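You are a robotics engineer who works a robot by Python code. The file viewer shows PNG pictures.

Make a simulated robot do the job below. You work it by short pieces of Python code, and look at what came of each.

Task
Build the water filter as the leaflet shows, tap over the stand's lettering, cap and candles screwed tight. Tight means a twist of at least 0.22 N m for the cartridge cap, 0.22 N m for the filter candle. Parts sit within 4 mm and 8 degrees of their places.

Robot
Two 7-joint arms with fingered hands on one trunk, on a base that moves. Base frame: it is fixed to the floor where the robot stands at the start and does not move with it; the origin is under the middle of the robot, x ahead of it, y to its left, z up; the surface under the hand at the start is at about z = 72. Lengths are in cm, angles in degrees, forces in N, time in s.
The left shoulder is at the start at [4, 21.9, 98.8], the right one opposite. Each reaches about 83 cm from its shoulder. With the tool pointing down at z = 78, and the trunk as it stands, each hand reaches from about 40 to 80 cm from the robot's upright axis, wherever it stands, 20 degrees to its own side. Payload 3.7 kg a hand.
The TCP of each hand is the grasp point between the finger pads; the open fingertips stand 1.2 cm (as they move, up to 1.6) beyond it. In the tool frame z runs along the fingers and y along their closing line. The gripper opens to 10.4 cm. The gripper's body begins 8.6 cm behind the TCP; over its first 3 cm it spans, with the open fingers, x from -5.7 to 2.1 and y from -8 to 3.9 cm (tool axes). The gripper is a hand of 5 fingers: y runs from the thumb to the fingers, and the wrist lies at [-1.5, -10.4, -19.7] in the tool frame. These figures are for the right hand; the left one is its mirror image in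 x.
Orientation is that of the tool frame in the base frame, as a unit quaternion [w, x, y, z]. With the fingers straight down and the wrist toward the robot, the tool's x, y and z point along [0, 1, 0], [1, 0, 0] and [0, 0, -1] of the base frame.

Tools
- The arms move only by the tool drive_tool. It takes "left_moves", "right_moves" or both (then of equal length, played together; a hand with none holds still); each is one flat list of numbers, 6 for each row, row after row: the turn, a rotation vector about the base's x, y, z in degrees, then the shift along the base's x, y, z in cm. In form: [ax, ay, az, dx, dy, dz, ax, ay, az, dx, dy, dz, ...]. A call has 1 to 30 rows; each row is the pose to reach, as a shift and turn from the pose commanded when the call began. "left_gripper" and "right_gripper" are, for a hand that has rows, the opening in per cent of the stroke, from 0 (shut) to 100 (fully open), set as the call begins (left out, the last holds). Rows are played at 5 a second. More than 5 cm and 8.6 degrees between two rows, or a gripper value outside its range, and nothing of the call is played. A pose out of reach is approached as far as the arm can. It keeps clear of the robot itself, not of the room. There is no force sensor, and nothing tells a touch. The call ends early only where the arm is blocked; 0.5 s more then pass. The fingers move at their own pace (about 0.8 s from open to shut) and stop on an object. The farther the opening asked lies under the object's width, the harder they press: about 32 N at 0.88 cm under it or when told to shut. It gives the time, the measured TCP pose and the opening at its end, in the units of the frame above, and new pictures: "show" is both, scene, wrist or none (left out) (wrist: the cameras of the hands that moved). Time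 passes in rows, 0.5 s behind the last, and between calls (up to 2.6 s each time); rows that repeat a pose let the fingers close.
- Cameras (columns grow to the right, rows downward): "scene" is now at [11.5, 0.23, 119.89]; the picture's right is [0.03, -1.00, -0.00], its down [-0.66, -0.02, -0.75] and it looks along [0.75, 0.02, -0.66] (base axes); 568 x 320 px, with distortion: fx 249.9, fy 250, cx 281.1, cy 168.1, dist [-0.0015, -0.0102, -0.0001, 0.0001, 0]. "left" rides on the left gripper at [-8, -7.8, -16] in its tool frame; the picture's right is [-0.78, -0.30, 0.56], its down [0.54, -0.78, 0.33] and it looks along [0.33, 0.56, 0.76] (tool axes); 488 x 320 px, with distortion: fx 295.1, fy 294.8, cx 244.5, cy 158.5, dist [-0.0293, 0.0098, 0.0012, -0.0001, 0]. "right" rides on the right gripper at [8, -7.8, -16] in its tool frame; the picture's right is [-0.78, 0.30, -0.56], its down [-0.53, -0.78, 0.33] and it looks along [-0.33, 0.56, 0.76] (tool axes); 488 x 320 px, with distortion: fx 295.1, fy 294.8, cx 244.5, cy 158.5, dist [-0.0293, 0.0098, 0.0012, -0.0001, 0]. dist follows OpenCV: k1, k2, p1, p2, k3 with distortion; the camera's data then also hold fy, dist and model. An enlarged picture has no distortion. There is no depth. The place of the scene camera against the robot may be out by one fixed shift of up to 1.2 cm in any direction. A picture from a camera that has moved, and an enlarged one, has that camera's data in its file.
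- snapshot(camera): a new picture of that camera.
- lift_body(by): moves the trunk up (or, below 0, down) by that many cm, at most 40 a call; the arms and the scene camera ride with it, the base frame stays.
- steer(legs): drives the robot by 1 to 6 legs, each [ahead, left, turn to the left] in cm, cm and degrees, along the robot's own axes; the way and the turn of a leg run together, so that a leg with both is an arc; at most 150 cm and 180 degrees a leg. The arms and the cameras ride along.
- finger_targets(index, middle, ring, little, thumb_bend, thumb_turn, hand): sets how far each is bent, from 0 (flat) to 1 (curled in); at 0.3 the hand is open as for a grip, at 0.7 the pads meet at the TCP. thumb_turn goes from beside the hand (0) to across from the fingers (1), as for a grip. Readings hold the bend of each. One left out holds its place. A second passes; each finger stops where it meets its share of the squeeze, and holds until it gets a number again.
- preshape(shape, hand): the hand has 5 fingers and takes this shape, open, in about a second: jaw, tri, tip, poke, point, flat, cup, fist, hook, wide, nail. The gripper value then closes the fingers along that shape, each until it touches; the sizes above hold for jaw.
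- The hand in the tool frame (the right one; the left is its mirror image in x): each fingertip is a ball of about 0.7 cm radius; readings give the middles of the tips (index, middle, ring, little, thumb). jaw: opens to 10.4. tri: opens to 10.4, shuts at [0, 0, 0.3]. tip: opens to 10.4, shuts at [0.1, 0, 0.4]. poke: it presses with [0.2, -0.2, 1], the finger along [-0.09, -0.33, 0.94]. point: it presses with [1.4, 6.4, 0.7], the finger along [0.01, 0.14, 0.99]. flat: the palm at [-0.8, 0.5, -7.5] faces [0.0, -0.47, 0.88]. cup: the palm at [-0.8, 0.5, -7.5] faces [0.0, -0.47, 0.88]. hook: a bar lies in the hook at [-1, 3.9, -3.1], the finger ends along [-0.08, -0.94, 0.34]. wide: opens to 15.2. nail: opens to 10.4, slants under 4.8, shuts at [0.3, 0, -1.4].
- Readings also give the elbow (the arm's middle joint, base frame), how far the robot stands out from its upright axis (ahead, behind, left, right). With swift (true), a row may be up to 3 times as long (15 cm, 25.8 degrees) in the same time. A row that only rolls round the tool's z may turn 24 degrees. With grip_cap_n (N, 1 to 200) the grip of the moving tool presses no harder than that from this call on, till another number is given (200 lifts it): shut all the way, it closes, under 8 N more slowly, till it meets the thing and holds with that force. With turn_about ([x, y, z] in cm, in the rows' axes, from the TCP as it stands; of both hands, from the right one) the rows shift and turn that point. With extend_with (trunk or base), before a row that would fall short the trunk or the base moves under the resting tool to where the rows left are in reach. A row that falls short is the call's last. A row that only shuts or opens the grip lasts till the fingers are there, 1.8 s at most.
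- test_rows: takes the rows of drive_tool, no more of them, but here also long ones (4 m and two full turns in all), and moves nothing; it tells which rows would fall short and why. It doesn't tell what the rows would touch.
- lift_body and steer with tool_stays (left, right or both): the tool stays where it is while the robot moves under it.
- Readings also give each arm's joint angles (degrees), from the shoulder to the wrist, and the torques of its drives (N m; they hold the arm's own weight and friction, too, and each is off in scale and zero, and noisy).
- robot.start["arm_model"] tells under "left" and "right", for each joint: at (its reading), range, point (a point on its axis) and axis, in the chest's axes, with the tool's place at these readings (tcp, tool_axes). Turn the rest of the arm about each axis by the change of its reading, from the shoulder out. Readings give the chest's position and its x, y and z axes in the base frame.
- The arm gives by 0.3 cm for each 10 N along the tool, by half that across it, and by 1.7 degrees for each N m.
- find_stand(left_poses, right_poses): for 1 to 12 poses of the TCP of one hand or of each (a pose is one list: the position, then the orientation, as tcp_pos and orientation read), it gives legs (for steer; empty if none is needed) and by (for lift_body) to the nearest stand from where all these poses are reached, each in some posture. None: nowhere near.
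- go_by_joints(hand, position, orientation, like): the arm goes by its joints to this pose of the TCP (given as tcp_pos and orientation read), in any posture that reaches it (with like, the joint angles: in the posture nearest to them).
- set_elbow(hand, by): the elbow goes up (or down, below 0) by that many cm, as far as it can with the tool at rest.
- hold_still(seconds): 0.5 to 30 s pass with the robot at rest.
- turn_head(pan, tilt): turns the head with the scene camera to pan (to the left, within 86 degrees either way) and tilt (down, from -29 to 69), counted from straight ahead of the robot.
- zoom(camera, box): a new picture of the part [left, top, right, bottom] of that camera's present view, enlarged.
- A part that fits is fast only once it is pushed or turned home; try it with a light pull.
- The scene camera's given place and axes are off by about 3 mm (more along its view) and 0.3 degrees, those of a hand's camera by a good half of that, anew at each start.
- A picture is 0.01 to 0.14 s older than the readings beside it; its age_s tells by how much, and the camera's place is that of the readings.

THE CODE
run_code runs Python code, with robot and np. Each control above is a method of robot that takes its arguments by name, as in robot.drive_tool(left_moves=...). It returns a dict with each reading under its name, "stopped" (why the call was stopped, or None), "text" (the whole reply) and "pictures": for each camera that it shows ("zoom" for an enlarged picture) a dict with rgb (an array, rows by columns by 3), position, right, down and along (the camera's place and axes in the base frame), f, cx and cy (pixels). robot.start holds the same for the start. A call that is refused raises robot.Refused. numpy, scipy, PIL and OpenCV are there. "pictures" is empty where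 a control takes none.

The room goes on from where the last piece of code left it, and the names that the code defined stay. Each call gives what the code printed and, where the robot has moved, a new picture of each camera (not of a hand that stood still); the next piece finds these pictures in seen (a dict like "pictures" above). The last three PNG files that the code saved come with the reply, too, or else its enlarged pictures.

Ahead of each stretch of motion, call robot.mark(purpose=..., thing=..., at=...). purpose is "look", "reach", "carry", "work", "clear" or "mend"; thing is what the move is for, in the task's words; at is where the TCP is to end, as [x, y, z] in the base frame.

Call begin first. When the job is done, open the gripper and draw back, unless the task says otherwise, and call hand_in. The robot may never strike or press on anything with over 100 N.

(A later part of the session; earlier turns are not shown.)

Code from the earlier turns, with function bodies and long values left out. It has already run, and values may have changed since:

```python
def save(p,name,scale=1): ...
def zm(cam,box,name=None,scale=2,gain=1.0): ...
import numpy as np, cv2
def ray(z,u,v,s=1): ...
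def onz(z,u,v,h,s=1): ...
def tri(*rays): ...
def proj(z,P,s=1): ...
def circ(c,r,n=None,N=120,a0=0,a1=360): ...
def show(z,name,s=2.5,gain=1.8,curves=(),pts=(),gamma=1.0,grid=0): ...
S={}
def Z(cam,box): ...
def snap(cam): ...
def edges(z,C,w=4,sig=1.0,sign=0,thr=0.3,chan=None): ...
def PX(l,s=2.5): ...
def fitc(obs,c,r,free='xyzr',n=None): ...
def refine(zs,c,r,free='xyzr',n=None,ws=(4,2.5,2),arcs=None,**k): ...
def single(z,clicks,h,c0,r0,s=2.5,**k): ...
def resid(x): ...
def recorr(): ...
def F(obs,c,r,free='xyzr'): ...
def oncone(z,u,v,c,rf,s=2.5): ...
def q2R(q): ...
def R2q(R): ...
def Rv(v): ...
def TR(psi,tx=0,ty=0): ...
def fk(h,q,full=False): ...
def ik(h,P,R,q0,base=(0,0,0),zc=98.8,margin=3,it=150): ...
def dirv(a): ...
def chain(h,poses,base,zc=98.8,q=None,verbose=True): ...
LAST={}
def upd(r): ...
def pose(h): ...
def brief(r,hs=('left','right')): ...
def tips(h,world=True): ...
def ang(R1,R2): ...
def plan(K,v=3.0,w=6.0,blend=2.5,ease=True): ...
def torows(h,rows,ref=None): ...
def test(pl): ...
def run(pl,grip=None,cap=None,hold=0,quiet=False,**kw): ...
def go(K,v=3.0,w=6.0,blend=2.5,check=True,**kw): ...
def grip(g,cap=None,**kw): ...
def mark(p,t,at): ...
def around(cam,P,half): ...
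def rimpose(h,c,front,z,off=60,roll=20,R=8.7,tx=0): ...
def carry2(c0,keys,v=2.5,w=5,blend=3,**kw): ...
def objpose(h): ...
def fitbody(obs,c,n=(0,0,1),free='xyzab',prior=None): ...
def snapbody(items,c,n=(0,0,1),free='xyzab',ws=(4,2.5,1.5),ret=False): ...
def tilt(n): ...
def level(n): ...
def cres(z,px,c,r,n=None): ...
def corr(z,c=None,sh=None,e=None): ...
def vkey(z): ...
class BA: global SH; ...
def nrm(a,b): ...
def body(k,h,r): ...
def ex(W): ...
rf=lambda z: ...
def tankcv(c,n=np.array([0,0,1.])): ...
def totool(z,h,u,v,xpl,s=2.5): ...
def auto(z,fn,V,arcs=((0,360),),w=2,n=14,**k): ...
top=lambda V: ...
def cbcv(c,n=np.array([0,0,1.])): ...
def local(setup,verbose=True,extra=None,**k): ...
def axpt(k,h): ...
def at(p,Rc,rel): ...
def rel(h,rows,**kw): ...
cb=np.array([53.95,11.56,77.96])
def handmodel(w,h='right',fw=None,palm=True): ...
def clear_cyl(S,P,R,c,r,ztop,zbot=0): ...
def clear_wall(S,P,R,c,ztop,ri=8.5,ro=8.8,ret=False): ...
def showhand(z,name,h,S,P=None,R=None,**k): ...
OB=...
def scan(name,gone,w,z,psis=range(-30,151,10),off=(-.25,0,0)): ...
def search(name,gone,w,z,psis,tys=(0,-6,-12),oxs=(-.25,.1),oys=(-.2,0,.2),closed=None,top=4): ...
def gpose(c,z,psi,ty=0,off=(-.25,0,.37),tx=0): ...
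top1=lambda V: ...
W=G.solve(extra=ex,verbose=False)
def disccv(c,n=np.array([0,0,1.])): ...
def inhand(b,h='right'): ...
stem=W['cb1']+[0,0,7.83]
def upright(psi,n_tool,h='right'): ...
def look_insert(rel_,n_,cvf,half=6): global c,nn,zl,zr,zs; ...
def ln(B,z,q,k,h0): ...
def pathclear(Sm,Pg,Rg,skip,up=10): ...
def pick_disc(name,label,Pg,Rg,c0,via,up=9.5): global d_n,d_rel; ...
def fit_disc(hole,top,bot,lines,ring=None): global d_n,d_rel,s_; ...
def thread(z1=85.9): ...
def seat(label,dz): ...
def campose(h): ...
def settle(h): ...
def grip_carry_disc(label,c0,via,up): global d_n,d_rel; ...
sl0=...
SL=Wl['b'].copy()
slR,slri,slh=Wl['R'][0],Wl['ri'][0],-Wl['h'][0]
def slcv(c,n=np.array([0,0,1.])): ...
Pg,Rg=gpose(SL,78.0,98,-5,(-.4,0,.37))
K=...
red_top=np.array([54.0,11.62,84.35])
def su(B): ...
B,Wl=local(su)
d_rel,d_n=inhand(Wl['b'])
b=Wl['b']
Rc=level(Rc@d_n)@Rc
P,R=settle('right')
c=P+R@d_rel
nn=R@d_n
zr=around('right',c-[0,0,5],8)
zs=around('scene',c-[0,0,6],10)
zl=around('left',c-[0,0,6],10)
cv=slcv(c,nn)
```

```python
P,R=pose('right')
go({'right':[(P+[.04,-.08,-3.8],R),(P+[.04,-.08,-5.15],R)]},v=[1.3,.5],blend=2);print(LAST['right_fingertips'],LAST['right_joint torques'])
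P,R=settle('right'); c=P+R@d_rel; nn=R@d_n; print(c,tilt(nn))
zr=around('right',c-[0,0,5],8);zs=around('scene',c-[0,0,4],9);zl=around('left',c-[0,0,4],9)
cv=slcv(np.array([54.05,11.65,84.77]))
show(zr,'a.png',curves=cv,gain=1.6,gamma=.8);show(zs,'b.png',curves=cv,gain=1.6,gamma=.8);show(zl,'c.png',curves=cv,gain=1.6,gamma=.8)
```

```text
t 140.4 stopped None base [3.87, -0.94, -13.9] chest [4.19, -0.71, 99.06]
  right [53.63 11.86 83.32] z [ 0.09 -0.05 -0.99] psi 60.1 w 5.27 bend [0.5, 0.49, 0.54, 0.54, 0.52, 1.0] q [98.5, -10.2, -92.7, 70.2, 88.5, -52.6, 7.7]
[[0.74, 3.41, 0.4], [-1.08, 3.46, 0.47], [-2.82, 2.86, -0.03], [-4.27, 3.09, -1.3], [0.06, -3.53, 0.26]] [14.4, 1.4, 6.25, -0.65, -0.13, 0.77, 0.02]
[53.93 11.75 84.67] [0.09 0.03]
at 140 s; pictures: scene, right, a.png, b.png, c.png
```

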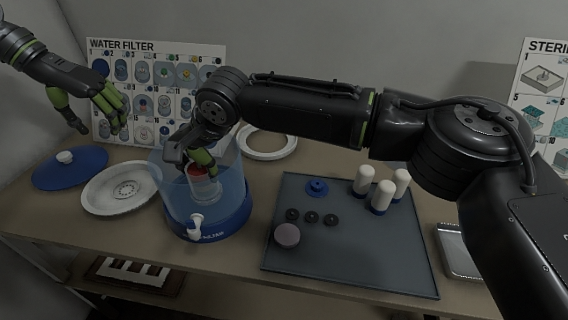

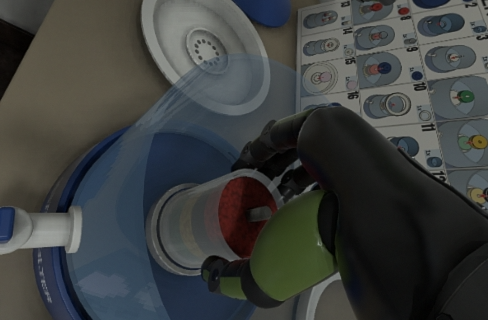

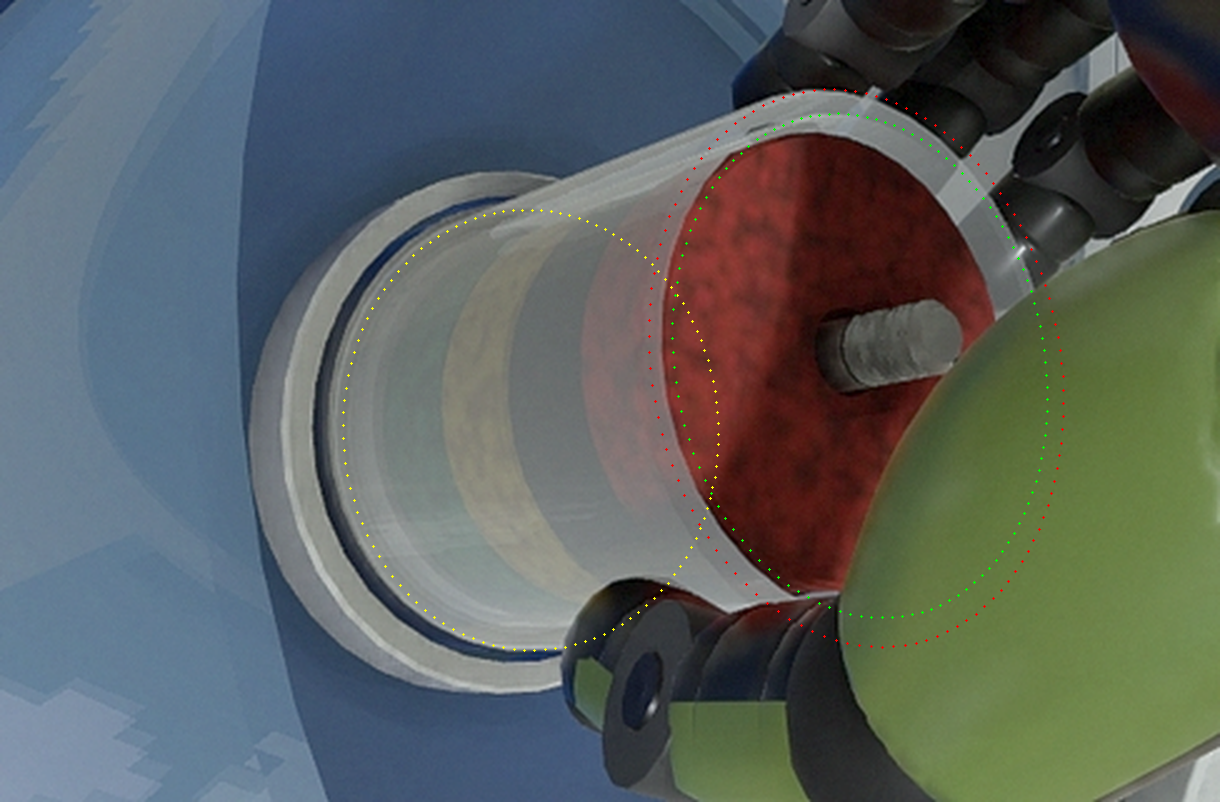

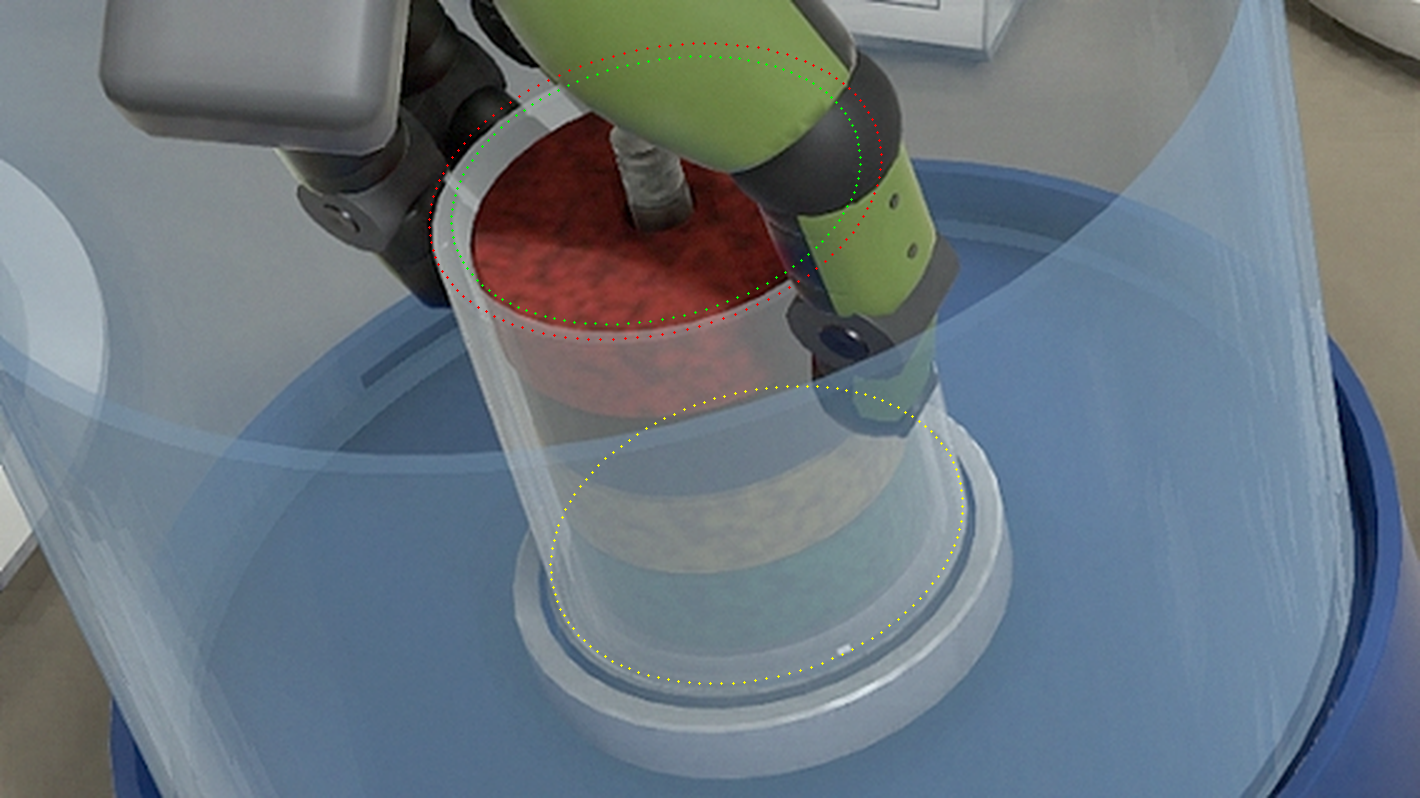

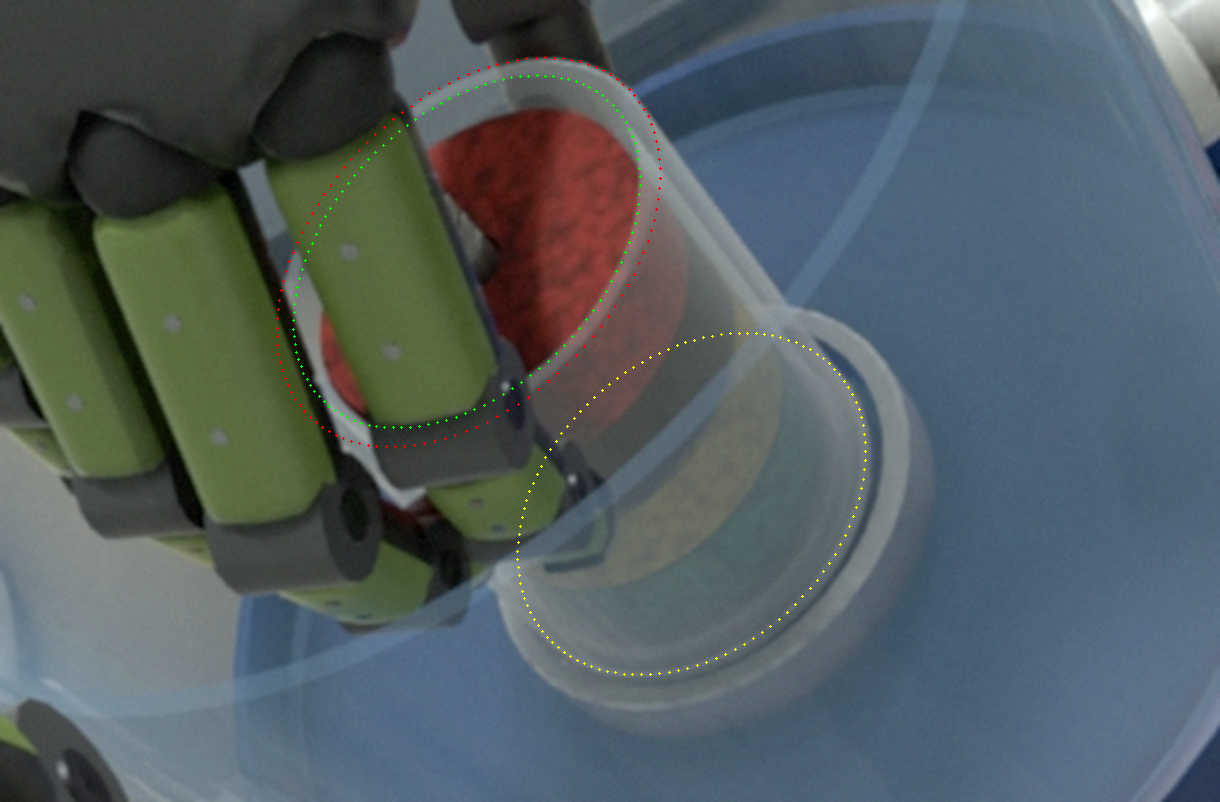

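```python
mark('clear','sleeve',pose('right')[0])
grip({'right':70})
def turn_test(h,c,z,psis,pre=None):
    rows=(pre or [])+[(np.array([c[0],c[1],z]),TR(p)) for p in psis]
    return robot.test_rows(**{h+'_moves':torows(h,rows)})['text'].split('fingertips at')[0]
print(turn_test('right',stem,86.5,list(range(60,161,10))))
print(turn_test('right',stem,86.5,list(range(60,-71,-10))))
b0=(4,-.9,-13.9)
for h,q,seq in(('right',LAST['right_joint angles'],[60,80,100,110,120,60,30,10,0,-10,-20]),('left',LAST['left_joint angles'],[-90,-120,-140,-160,-60,-30,0,20,40,60])):
    chain(h,[(str(p),[54,11.6,86.5],TR(p)) for p in seq],b0,q=np.array(q))
```

```text
t 141.4 stopped None base [3.87, -0.94, -13.9] chest [4.18, -0.71, 99.06]
  right [53.62 11.84 83.28] z [ 0.09 -0.05 -0.99] psi 60.1 w 7.29 bend [0.42, 0.42, 0.43, 0.42, 0.43, 0.99] q [98.5, -10.2, -92.7, 70.2, 88.5, -52.6, 7.7]
right hand would fall short: row 6, 7, 8, 9, 10, 11 (row 6: joint 2 at its end (1 is at the shoulder); short by 0.2 cm and 11.0 degrees; no clear posture reaches the last pose from here; it does with the base 14.1 cm ahead and 14.1 to the left; with extend_with the robot looks for a place from which the rows are in reach)
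right 
right hand would fall short: row 9, 10, 11, 12, 13, 14 (row 9: joint 2 at its end (1 is at the shoulder); short by 0.1 cm and 11.0 degrees; no clear posture reaches the last pose from here; it does with the base 14.1 cm ahead and 14.1 to the left; with extend_with the robot looks for a place from which the rows are in reach)
right 
right 60 [ 99. -11. -87.  63.  97. -58.   1.] err 0.01 worst 0.01 elbow [ 34. -23. 104.]
right 80 [ 94. -15. -80.  51. 106. -67. -30.] err 0.00 worst 0.00 elbow [ 34. -20. 102.]
right 100 [ 99. -22. -90.  33. 129. -75. -61.] err 0.48 worst 0.48 elbow [ 33. -17. 103.]
right 110 [ 99. -22. -90.  32. 132. -78. -71.] err 1.66 worst 1.66 elbow [ 33. -17. 103.]
right 120 [ 98. -22. -90.  32. 133. -82. -80.] err 2.89 worst 2.89 elbow [ 33. -17. 103.]
right 60 [ 110.  -12. -105.   63.  119.  -46.   -4.] err 0.00 worst 1.97 elbow [ 33. -22. 109.]
right 30 [ 125.  -19. -120.   71.  113.  -38.   43.] err 0.00 worst 0.00 elbow [ 29. -18. 115.]
right 10 [ 125.  -22. -116.   70.  100.  -52.   70.] err 0.01 worst 0.01 elbow [ 29. -16. 115.]
right 0 [ 117.  -22. -106.   67.   86.  -67.   79.] err 0.02 worst 0.02 elbow [ 31. -16. 111.]
right -10 [103. -22. -90.  66.  66. -85.  85.] err 0.59 worst 0.59 elbow [ 33. -16. 105.]
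right -20 [ 98. -22. -84.  65.  59. -95.  93.] err 2.47 worst 2.47 elbow [ 33. -17. 103.]
left -90 [ 73.  59. -53.  98. 108. -84. -38.] err 0.00 worst 0.00 elbow [36. 41. 95.]
left -120 [  76.   50.  -54.   84.  114. -102.  -65.] err 0.00 worst 0.00 elbow [39. 37. 95.]
left -140 [  78.   43.  -56.   77.  115. -113.  -82.] err 0.01 worst 0.01 elbow [41. 34. 95.]
left -160 [  94.   41.  -82.   71.  126. -114. -105.] err 0.00 worst 0.02 elbow [ 42.  32. 101.]
left -60 [100.  69. -88. 112. 100. -62.  -3.] err 0.00 worst 0.01 elbow [ 32.  45. 101.]
left -30 [104.  68. -91. 122.  77. -68.  41.] err 0.00 worst 0.00 elbow [ 33.  44. 102.]
left 0 [106.  61. -93. 125.  66. -87.  78.] err 0.00 worst 0.00 elbow [ 36.  41. 103.]
left 20 [ 106.   53.  -94.  123.   67. -100.   99.] err 0.02 worst 0.02 elbow [ 38.  38. 104.]
left 40 [ 106.   46.  -94.  117.   71. -111.  118.] err 0.01 worst 0.02 elbow [ 40.  35. 105.]
left 60 [ 112.   40. -103.  109.   81. -114.  137.] err 0.00 worst 0.01 elbow [ 41.  32. 108.]
at 141 s; pictures: scene, right
```

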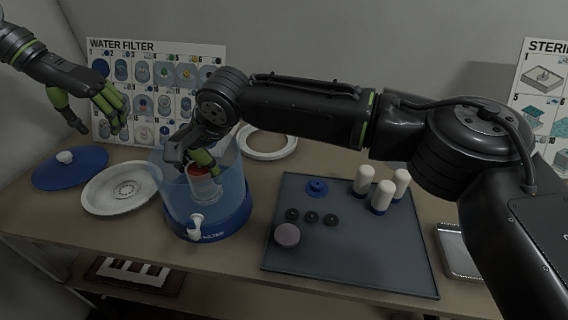

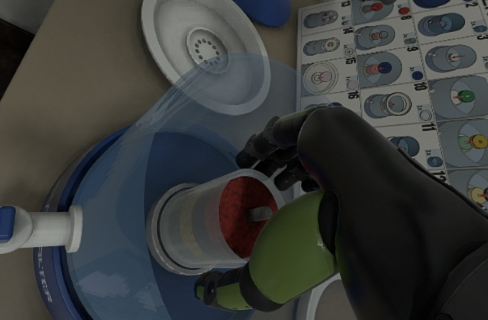

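```python
capc=W['cap'].copy();print(capc)
Pg,Rg=gpose(capc,73.95,75,0,(-.3,0,.37))
print(pathclear(handmodel(4.6),Pg,Rg,['cap','slv']));OB.pop('slv')
P,R=pose('right')
mark('reach','cartridge cap',Pg)
pl=plan({'right':[(P+[0,0,9],R),(np.array([54,1,92.3]),TR(66,0,-2)),(Pg+[0,2,10],Rg),(Pg+[0,0,7],Rg),(Pg+[0,0,3.2],Rg)]},v=[2.6,3,3.2,2.4,2],w=7)
print(test(pl)[:40])
n1=5
run({'right':pl['right'][:n1]},quiet=True) if False else None
r=run(pl)
settle('right')
def capcv(c,n=np.array([0,0,1.])): return [circ(c,1.6,n),circ(c,.42,n,N=30),circ(c-1.68*n,3.07,n)]
zr=around('right',capc+[0,0,1],8); show(zr,'a.png',curves=capcv(capc),gain=1.8,gamma=.8)
zs=around('scene',cb+[0,0,4],9);show(zs,'b.png',curves=slcv(np.array([54.03,11.65,84.72]))+[circ(stem,.3,N=30)],gain=1.6,gamma=.8)
zl=around('left',cb+[0,0,4],9);show(zl,'c.png',curves=slcv(np.array([54.03,11.65,84.72]))+[circ(stem,.3,N=30)],gain=1.6,gamma=.8)
```

```text
[ 57.29 -14.67  74.51]
{'k1': 3.52, 'w1': 6.56, 'w2': 6.82, 'w3': 6.89}
every row is in reach
right fingertips a
t 145.5 stopped None base [3.87, -0.94, -13.9] chest [4.13, -0.83, 98.75]
  right [ 56.94 -14.65  77.58] z [ 0.  0. -1.] psi 74.6 w 7.3 bend [0.42, 0.42, 0.42, 0.42, 0.42, 0.99] q [84.4, 20.3, -82.6, 67.6, 109.2, -65.7, -47.1]
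at 145 s; pictures: scene, right, a.png, b.png, c.png
```

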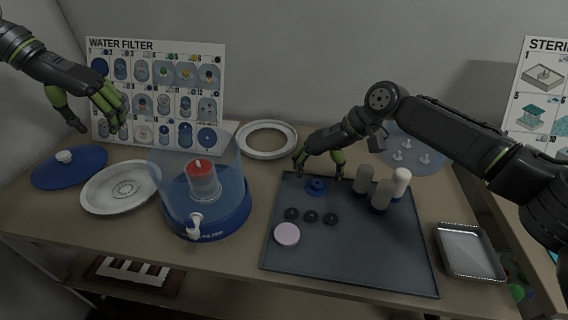

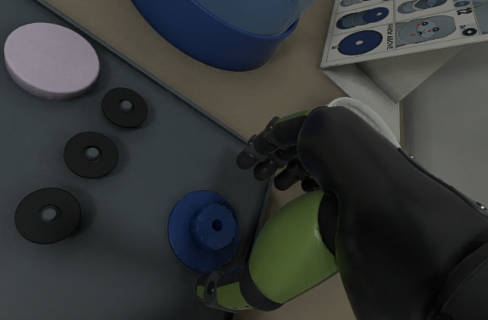

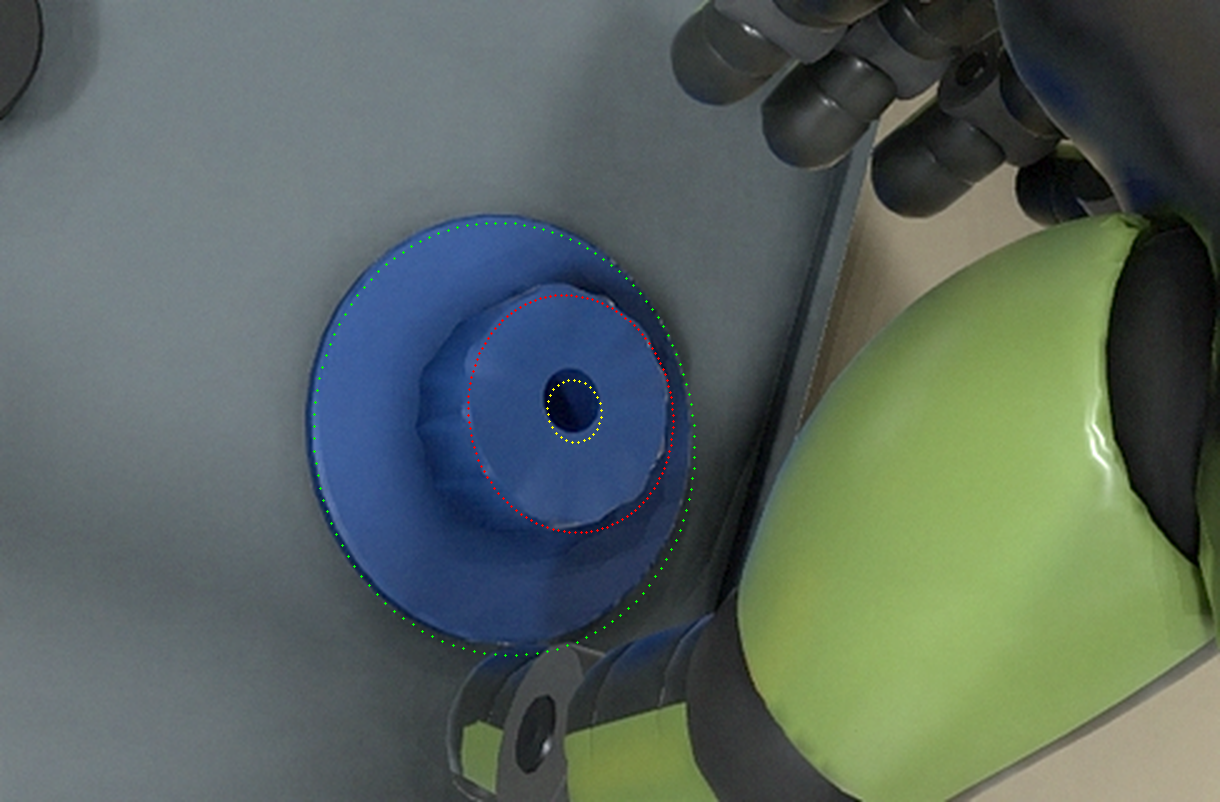

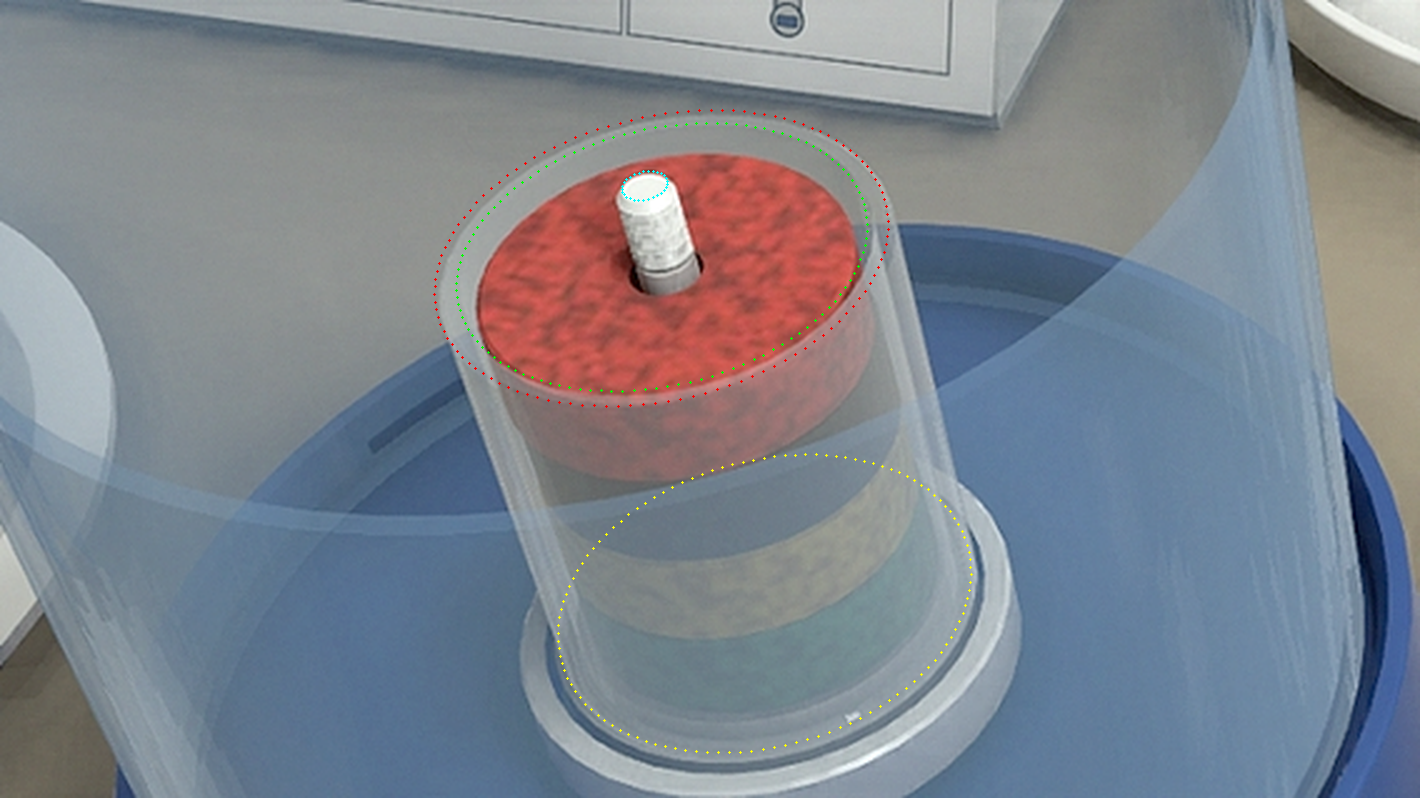

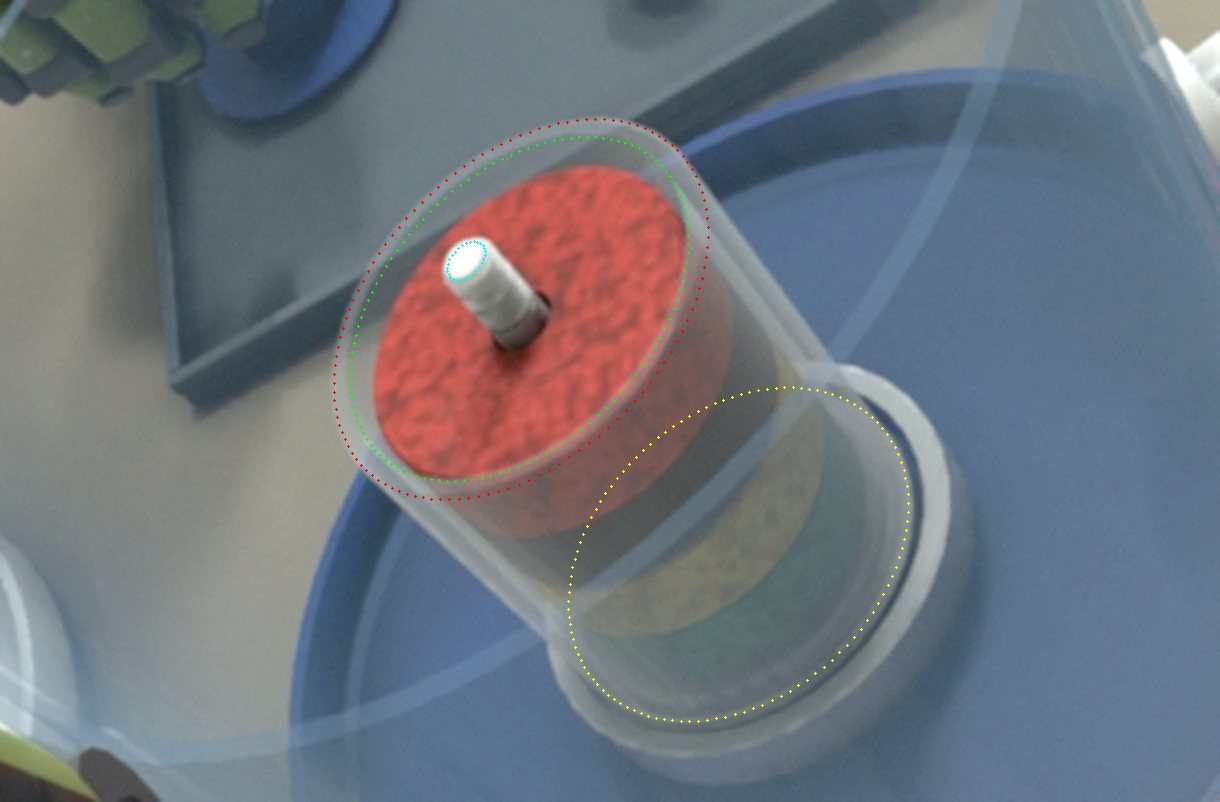

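```python
ZS0=zs;ZL0=zl
cc=onz(zr,571,400,capc[2],2.5);print(cc)
Pg,Rg=gpose(cc,73.95,75,0,(-.3,0,.37))
go({'right':[(Pg+[0,0,1.8],Rg),(Pg,Rg)]},v=1.0,blend=1.5,grip={'right':44})
grip({'right':14},cap=16); print(LAST['right_fingertips'])
assert 1.8<LAST['right_gripper_width']<3.4
P,R=pose('right'); d_rel=R.T@(cc-P); d_n=R.T@np.array([0,0,1.]);print('rel',d_rel)
Rc=upright(88,d_n)
K=[(P+[0,0,2],R),(P+[-1,1,9],R),at([54.5,-3,92.5],upright(82,d_n),d_rel),at([stem[0],stem[1]-2,93.5],Rc,d_rel),at([stem[0],stem[1],91.5],Rc,d_rel),at([stem[0],stem[1],88.9],Rc,d_rel)]
mark('carry','cartridge cap',K[-1][0]-[0,0,2])
go({'right':K},v=[1.2,2.5,3.2,2.8,1.8,1.2]);print(LAST['right_fingertips'],LAST['right_joint torques'])
P,R=settle('right'); c=P+R@d_rel; nn=R@d_n; print(c,tilt(nn))
zr=around('right',c-[0,0,3],7);zs=around('scene',c-[0,0,3],8);zl=around('left',c-[0,0,3],8)
cv=capcv(c,nn)+[circ([54.03,11.65,84.72],slR),circ(stem,.3,N=30)]
show(zr,'a.png',curves=cv,gain=1.8,gamma=.8);show(zs,'b.png',curves=cv,gain=1.8,gamma=.8);show(zl,'c.png',curves=cv,gain=1.8,gamma=.8)
```

```text
[ 57.21 -14.54  74.51]
t 146.9 stopped None base [3.87, -0.94, -13.9] chest [4.12, -0.83, 98.78]
  right [ 56.92 -14.56  74.23] z [ 0. -0. -1.] psi 75.3 w 4.55 bend [0.52, 0.52, 0.52, 0.52, 0.52, 1.0] q [80.9, 19.9, -82.7, 66.4, 107.7, -64.0, -49.6]
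t 147.8 stopped None base [3.87, -0.94, -13.9] chest [4.13, -0.84, 98.77]
  right [ 56.93 -14.61  74.19] z [ 0. -0. -1.] psi 75.3 w 2.59 bend [0.61, 0.61, 0.66, 0.66, 0.59, 1.0] q [80.9, 19.9, -82.7, 66.4, 107.7, -64.0, -49.7]
[[0.68, 1.91, 0.34], [-1.18, 1.93, 0.35], [-2.85, 1.3, -0.05], [-4.17, 1.54, -1.15], [0.04, -2.16, 0.28]]
rel [-0.25  0.14 -0.32]
t 152.2 stopped None base [3.87, -0.94, -13.9] chest [4.19, -0.7, 98.82]
  right [53.86 11.43 88.74] z [-0.  0. -1.] psi 87.8 w 2.4 bend [0.61, 0.61, 0.66, 0.66, 0.6, 1.0] q [100.0, -17.4, -84.9, 42.7, 119.8, -70.4, -43.2]
[[0.54, 1.89, 0.44], [-1.18, 1.93, 0.35], [-2.85, 1.3, -0.05], [-4.17, 1.54, -1.15], [0.02, -1.94, 0.33]] [15.78, 1.88, 5.07, -0.36, 0.5, 0.71, 0.03]
[54.11 11.61 89.01] [ 0.6  -0.17]
at 152 s; pictures: scene, right, a.png, b.png, c.png
```

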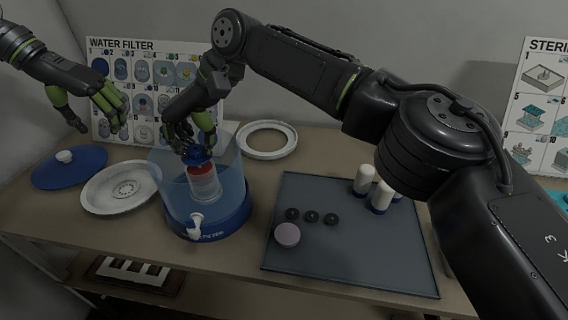

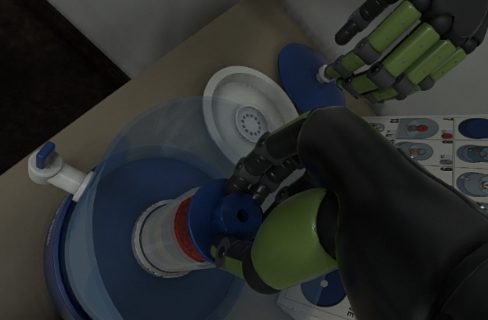

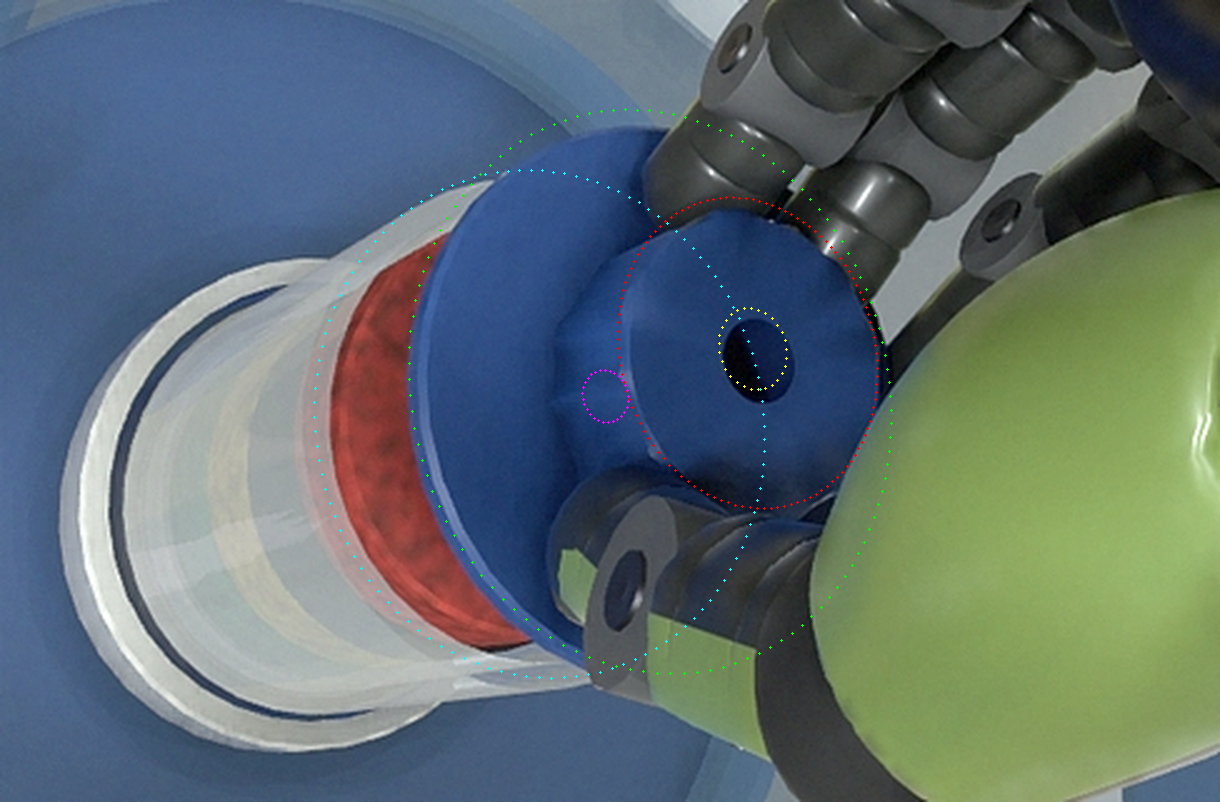

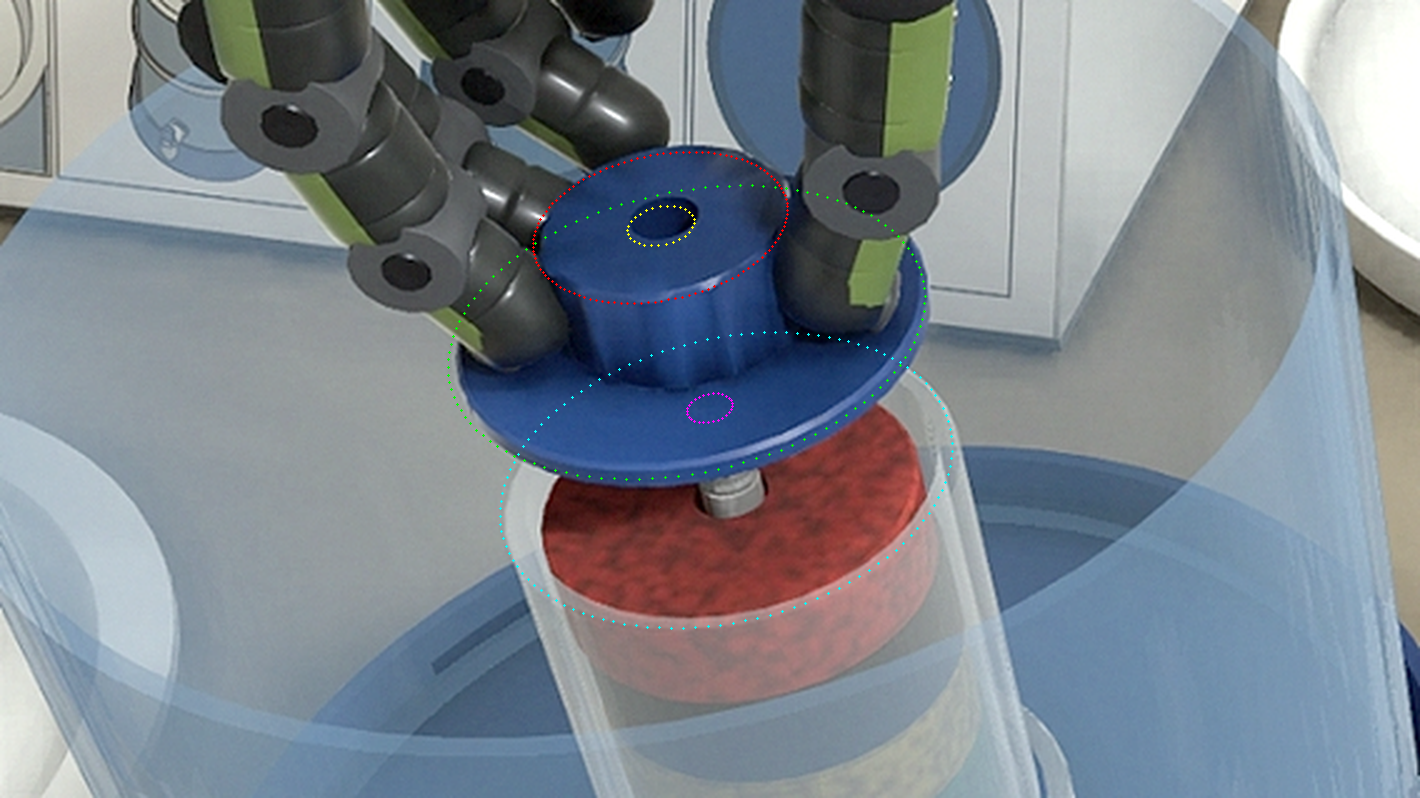

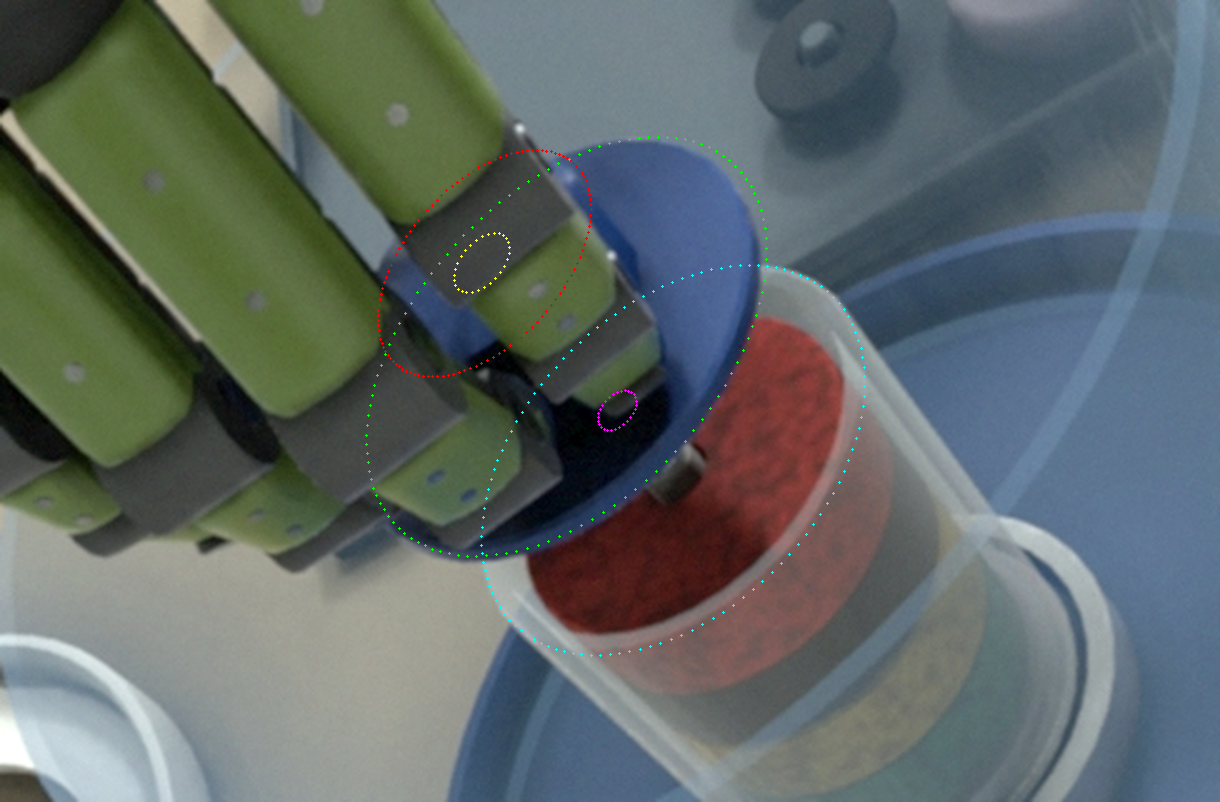

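```python
import glob
import inspect
import dis,io
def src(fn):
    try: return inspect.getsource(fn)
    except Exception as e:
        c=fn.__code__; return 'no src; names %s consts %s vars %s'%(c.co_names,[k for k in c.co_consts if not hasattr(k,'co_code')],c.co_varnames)
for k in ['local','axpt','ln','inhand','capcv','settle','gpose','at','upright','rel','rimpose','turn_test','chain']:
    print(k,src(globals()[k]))
show(zr,'a.png');show(zs,'b.png');show(zl,'c.png')
print(c,d_rel,d_n,stem,cb)
```

```text
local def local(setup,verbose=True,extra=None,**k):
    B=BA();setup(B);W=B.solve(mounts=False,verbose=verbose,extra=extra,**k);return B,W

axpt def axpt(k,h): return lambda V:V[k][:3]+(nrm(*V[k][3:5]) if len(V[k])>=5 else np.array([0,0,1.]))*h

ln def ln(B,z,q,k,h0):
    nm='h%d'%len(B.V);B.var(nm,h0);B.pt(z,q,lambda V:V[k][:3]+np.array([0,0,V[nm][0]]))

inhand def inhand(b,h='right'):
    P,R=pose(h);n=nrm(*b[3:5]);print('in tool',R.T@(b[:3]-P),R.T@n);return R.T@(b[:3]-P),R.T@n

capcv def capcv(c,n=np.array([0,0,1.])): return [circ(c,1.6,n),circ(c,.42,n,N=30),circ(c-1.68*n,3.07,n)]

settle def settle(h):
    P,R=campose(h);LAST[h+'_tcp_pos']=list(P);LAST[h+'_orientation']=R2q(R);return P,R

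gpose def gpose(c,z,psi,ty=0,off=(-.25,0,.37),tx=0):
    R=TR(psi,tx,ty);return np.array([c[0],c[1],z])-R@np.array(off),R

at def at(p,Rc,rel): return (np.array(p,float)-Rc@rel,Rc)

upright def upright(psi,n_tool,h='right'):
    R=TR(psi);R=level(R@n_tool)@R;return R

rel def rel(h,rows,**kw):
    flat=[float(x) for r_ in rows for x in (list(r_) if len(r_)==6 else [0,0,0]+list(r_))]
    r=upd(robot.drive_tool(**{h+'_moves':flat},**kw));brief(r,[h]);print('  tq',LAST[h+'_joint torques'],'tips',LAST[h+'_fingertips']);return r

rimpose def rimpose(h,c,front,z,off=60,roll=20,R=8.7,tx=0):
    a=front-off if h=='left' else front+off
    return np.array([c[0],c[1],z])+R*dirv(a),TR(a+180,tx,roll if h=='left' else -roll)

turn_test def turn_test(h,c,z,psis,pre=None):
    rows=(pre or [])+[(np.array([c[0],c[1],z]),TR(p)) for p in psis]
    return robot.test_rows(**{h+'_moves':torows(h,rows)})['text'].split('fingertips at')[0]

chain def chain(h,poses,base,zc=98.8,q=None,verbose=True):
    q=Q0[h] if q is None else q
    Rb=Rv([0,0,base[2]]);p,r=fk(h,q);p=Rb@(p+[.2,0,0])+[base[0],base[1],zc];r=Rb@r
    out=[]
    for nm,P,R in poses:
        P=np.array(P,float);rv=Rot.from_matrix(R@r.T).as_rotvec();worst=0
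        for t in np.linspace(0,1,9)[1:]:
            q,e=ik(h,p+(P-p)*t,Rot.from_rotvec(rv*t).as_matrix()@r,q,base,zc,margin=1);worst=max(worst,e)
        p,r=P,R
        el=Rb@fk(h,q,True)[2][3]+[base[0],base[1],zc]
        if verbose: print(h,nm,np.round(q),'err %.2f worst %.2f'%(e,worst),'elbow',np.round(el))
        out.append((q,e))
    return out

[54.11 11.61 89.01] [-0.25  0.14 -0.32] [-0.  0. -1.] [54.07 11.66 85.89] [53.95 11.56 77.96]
at 152 s; pictures: a.png, b.png, c.png
```

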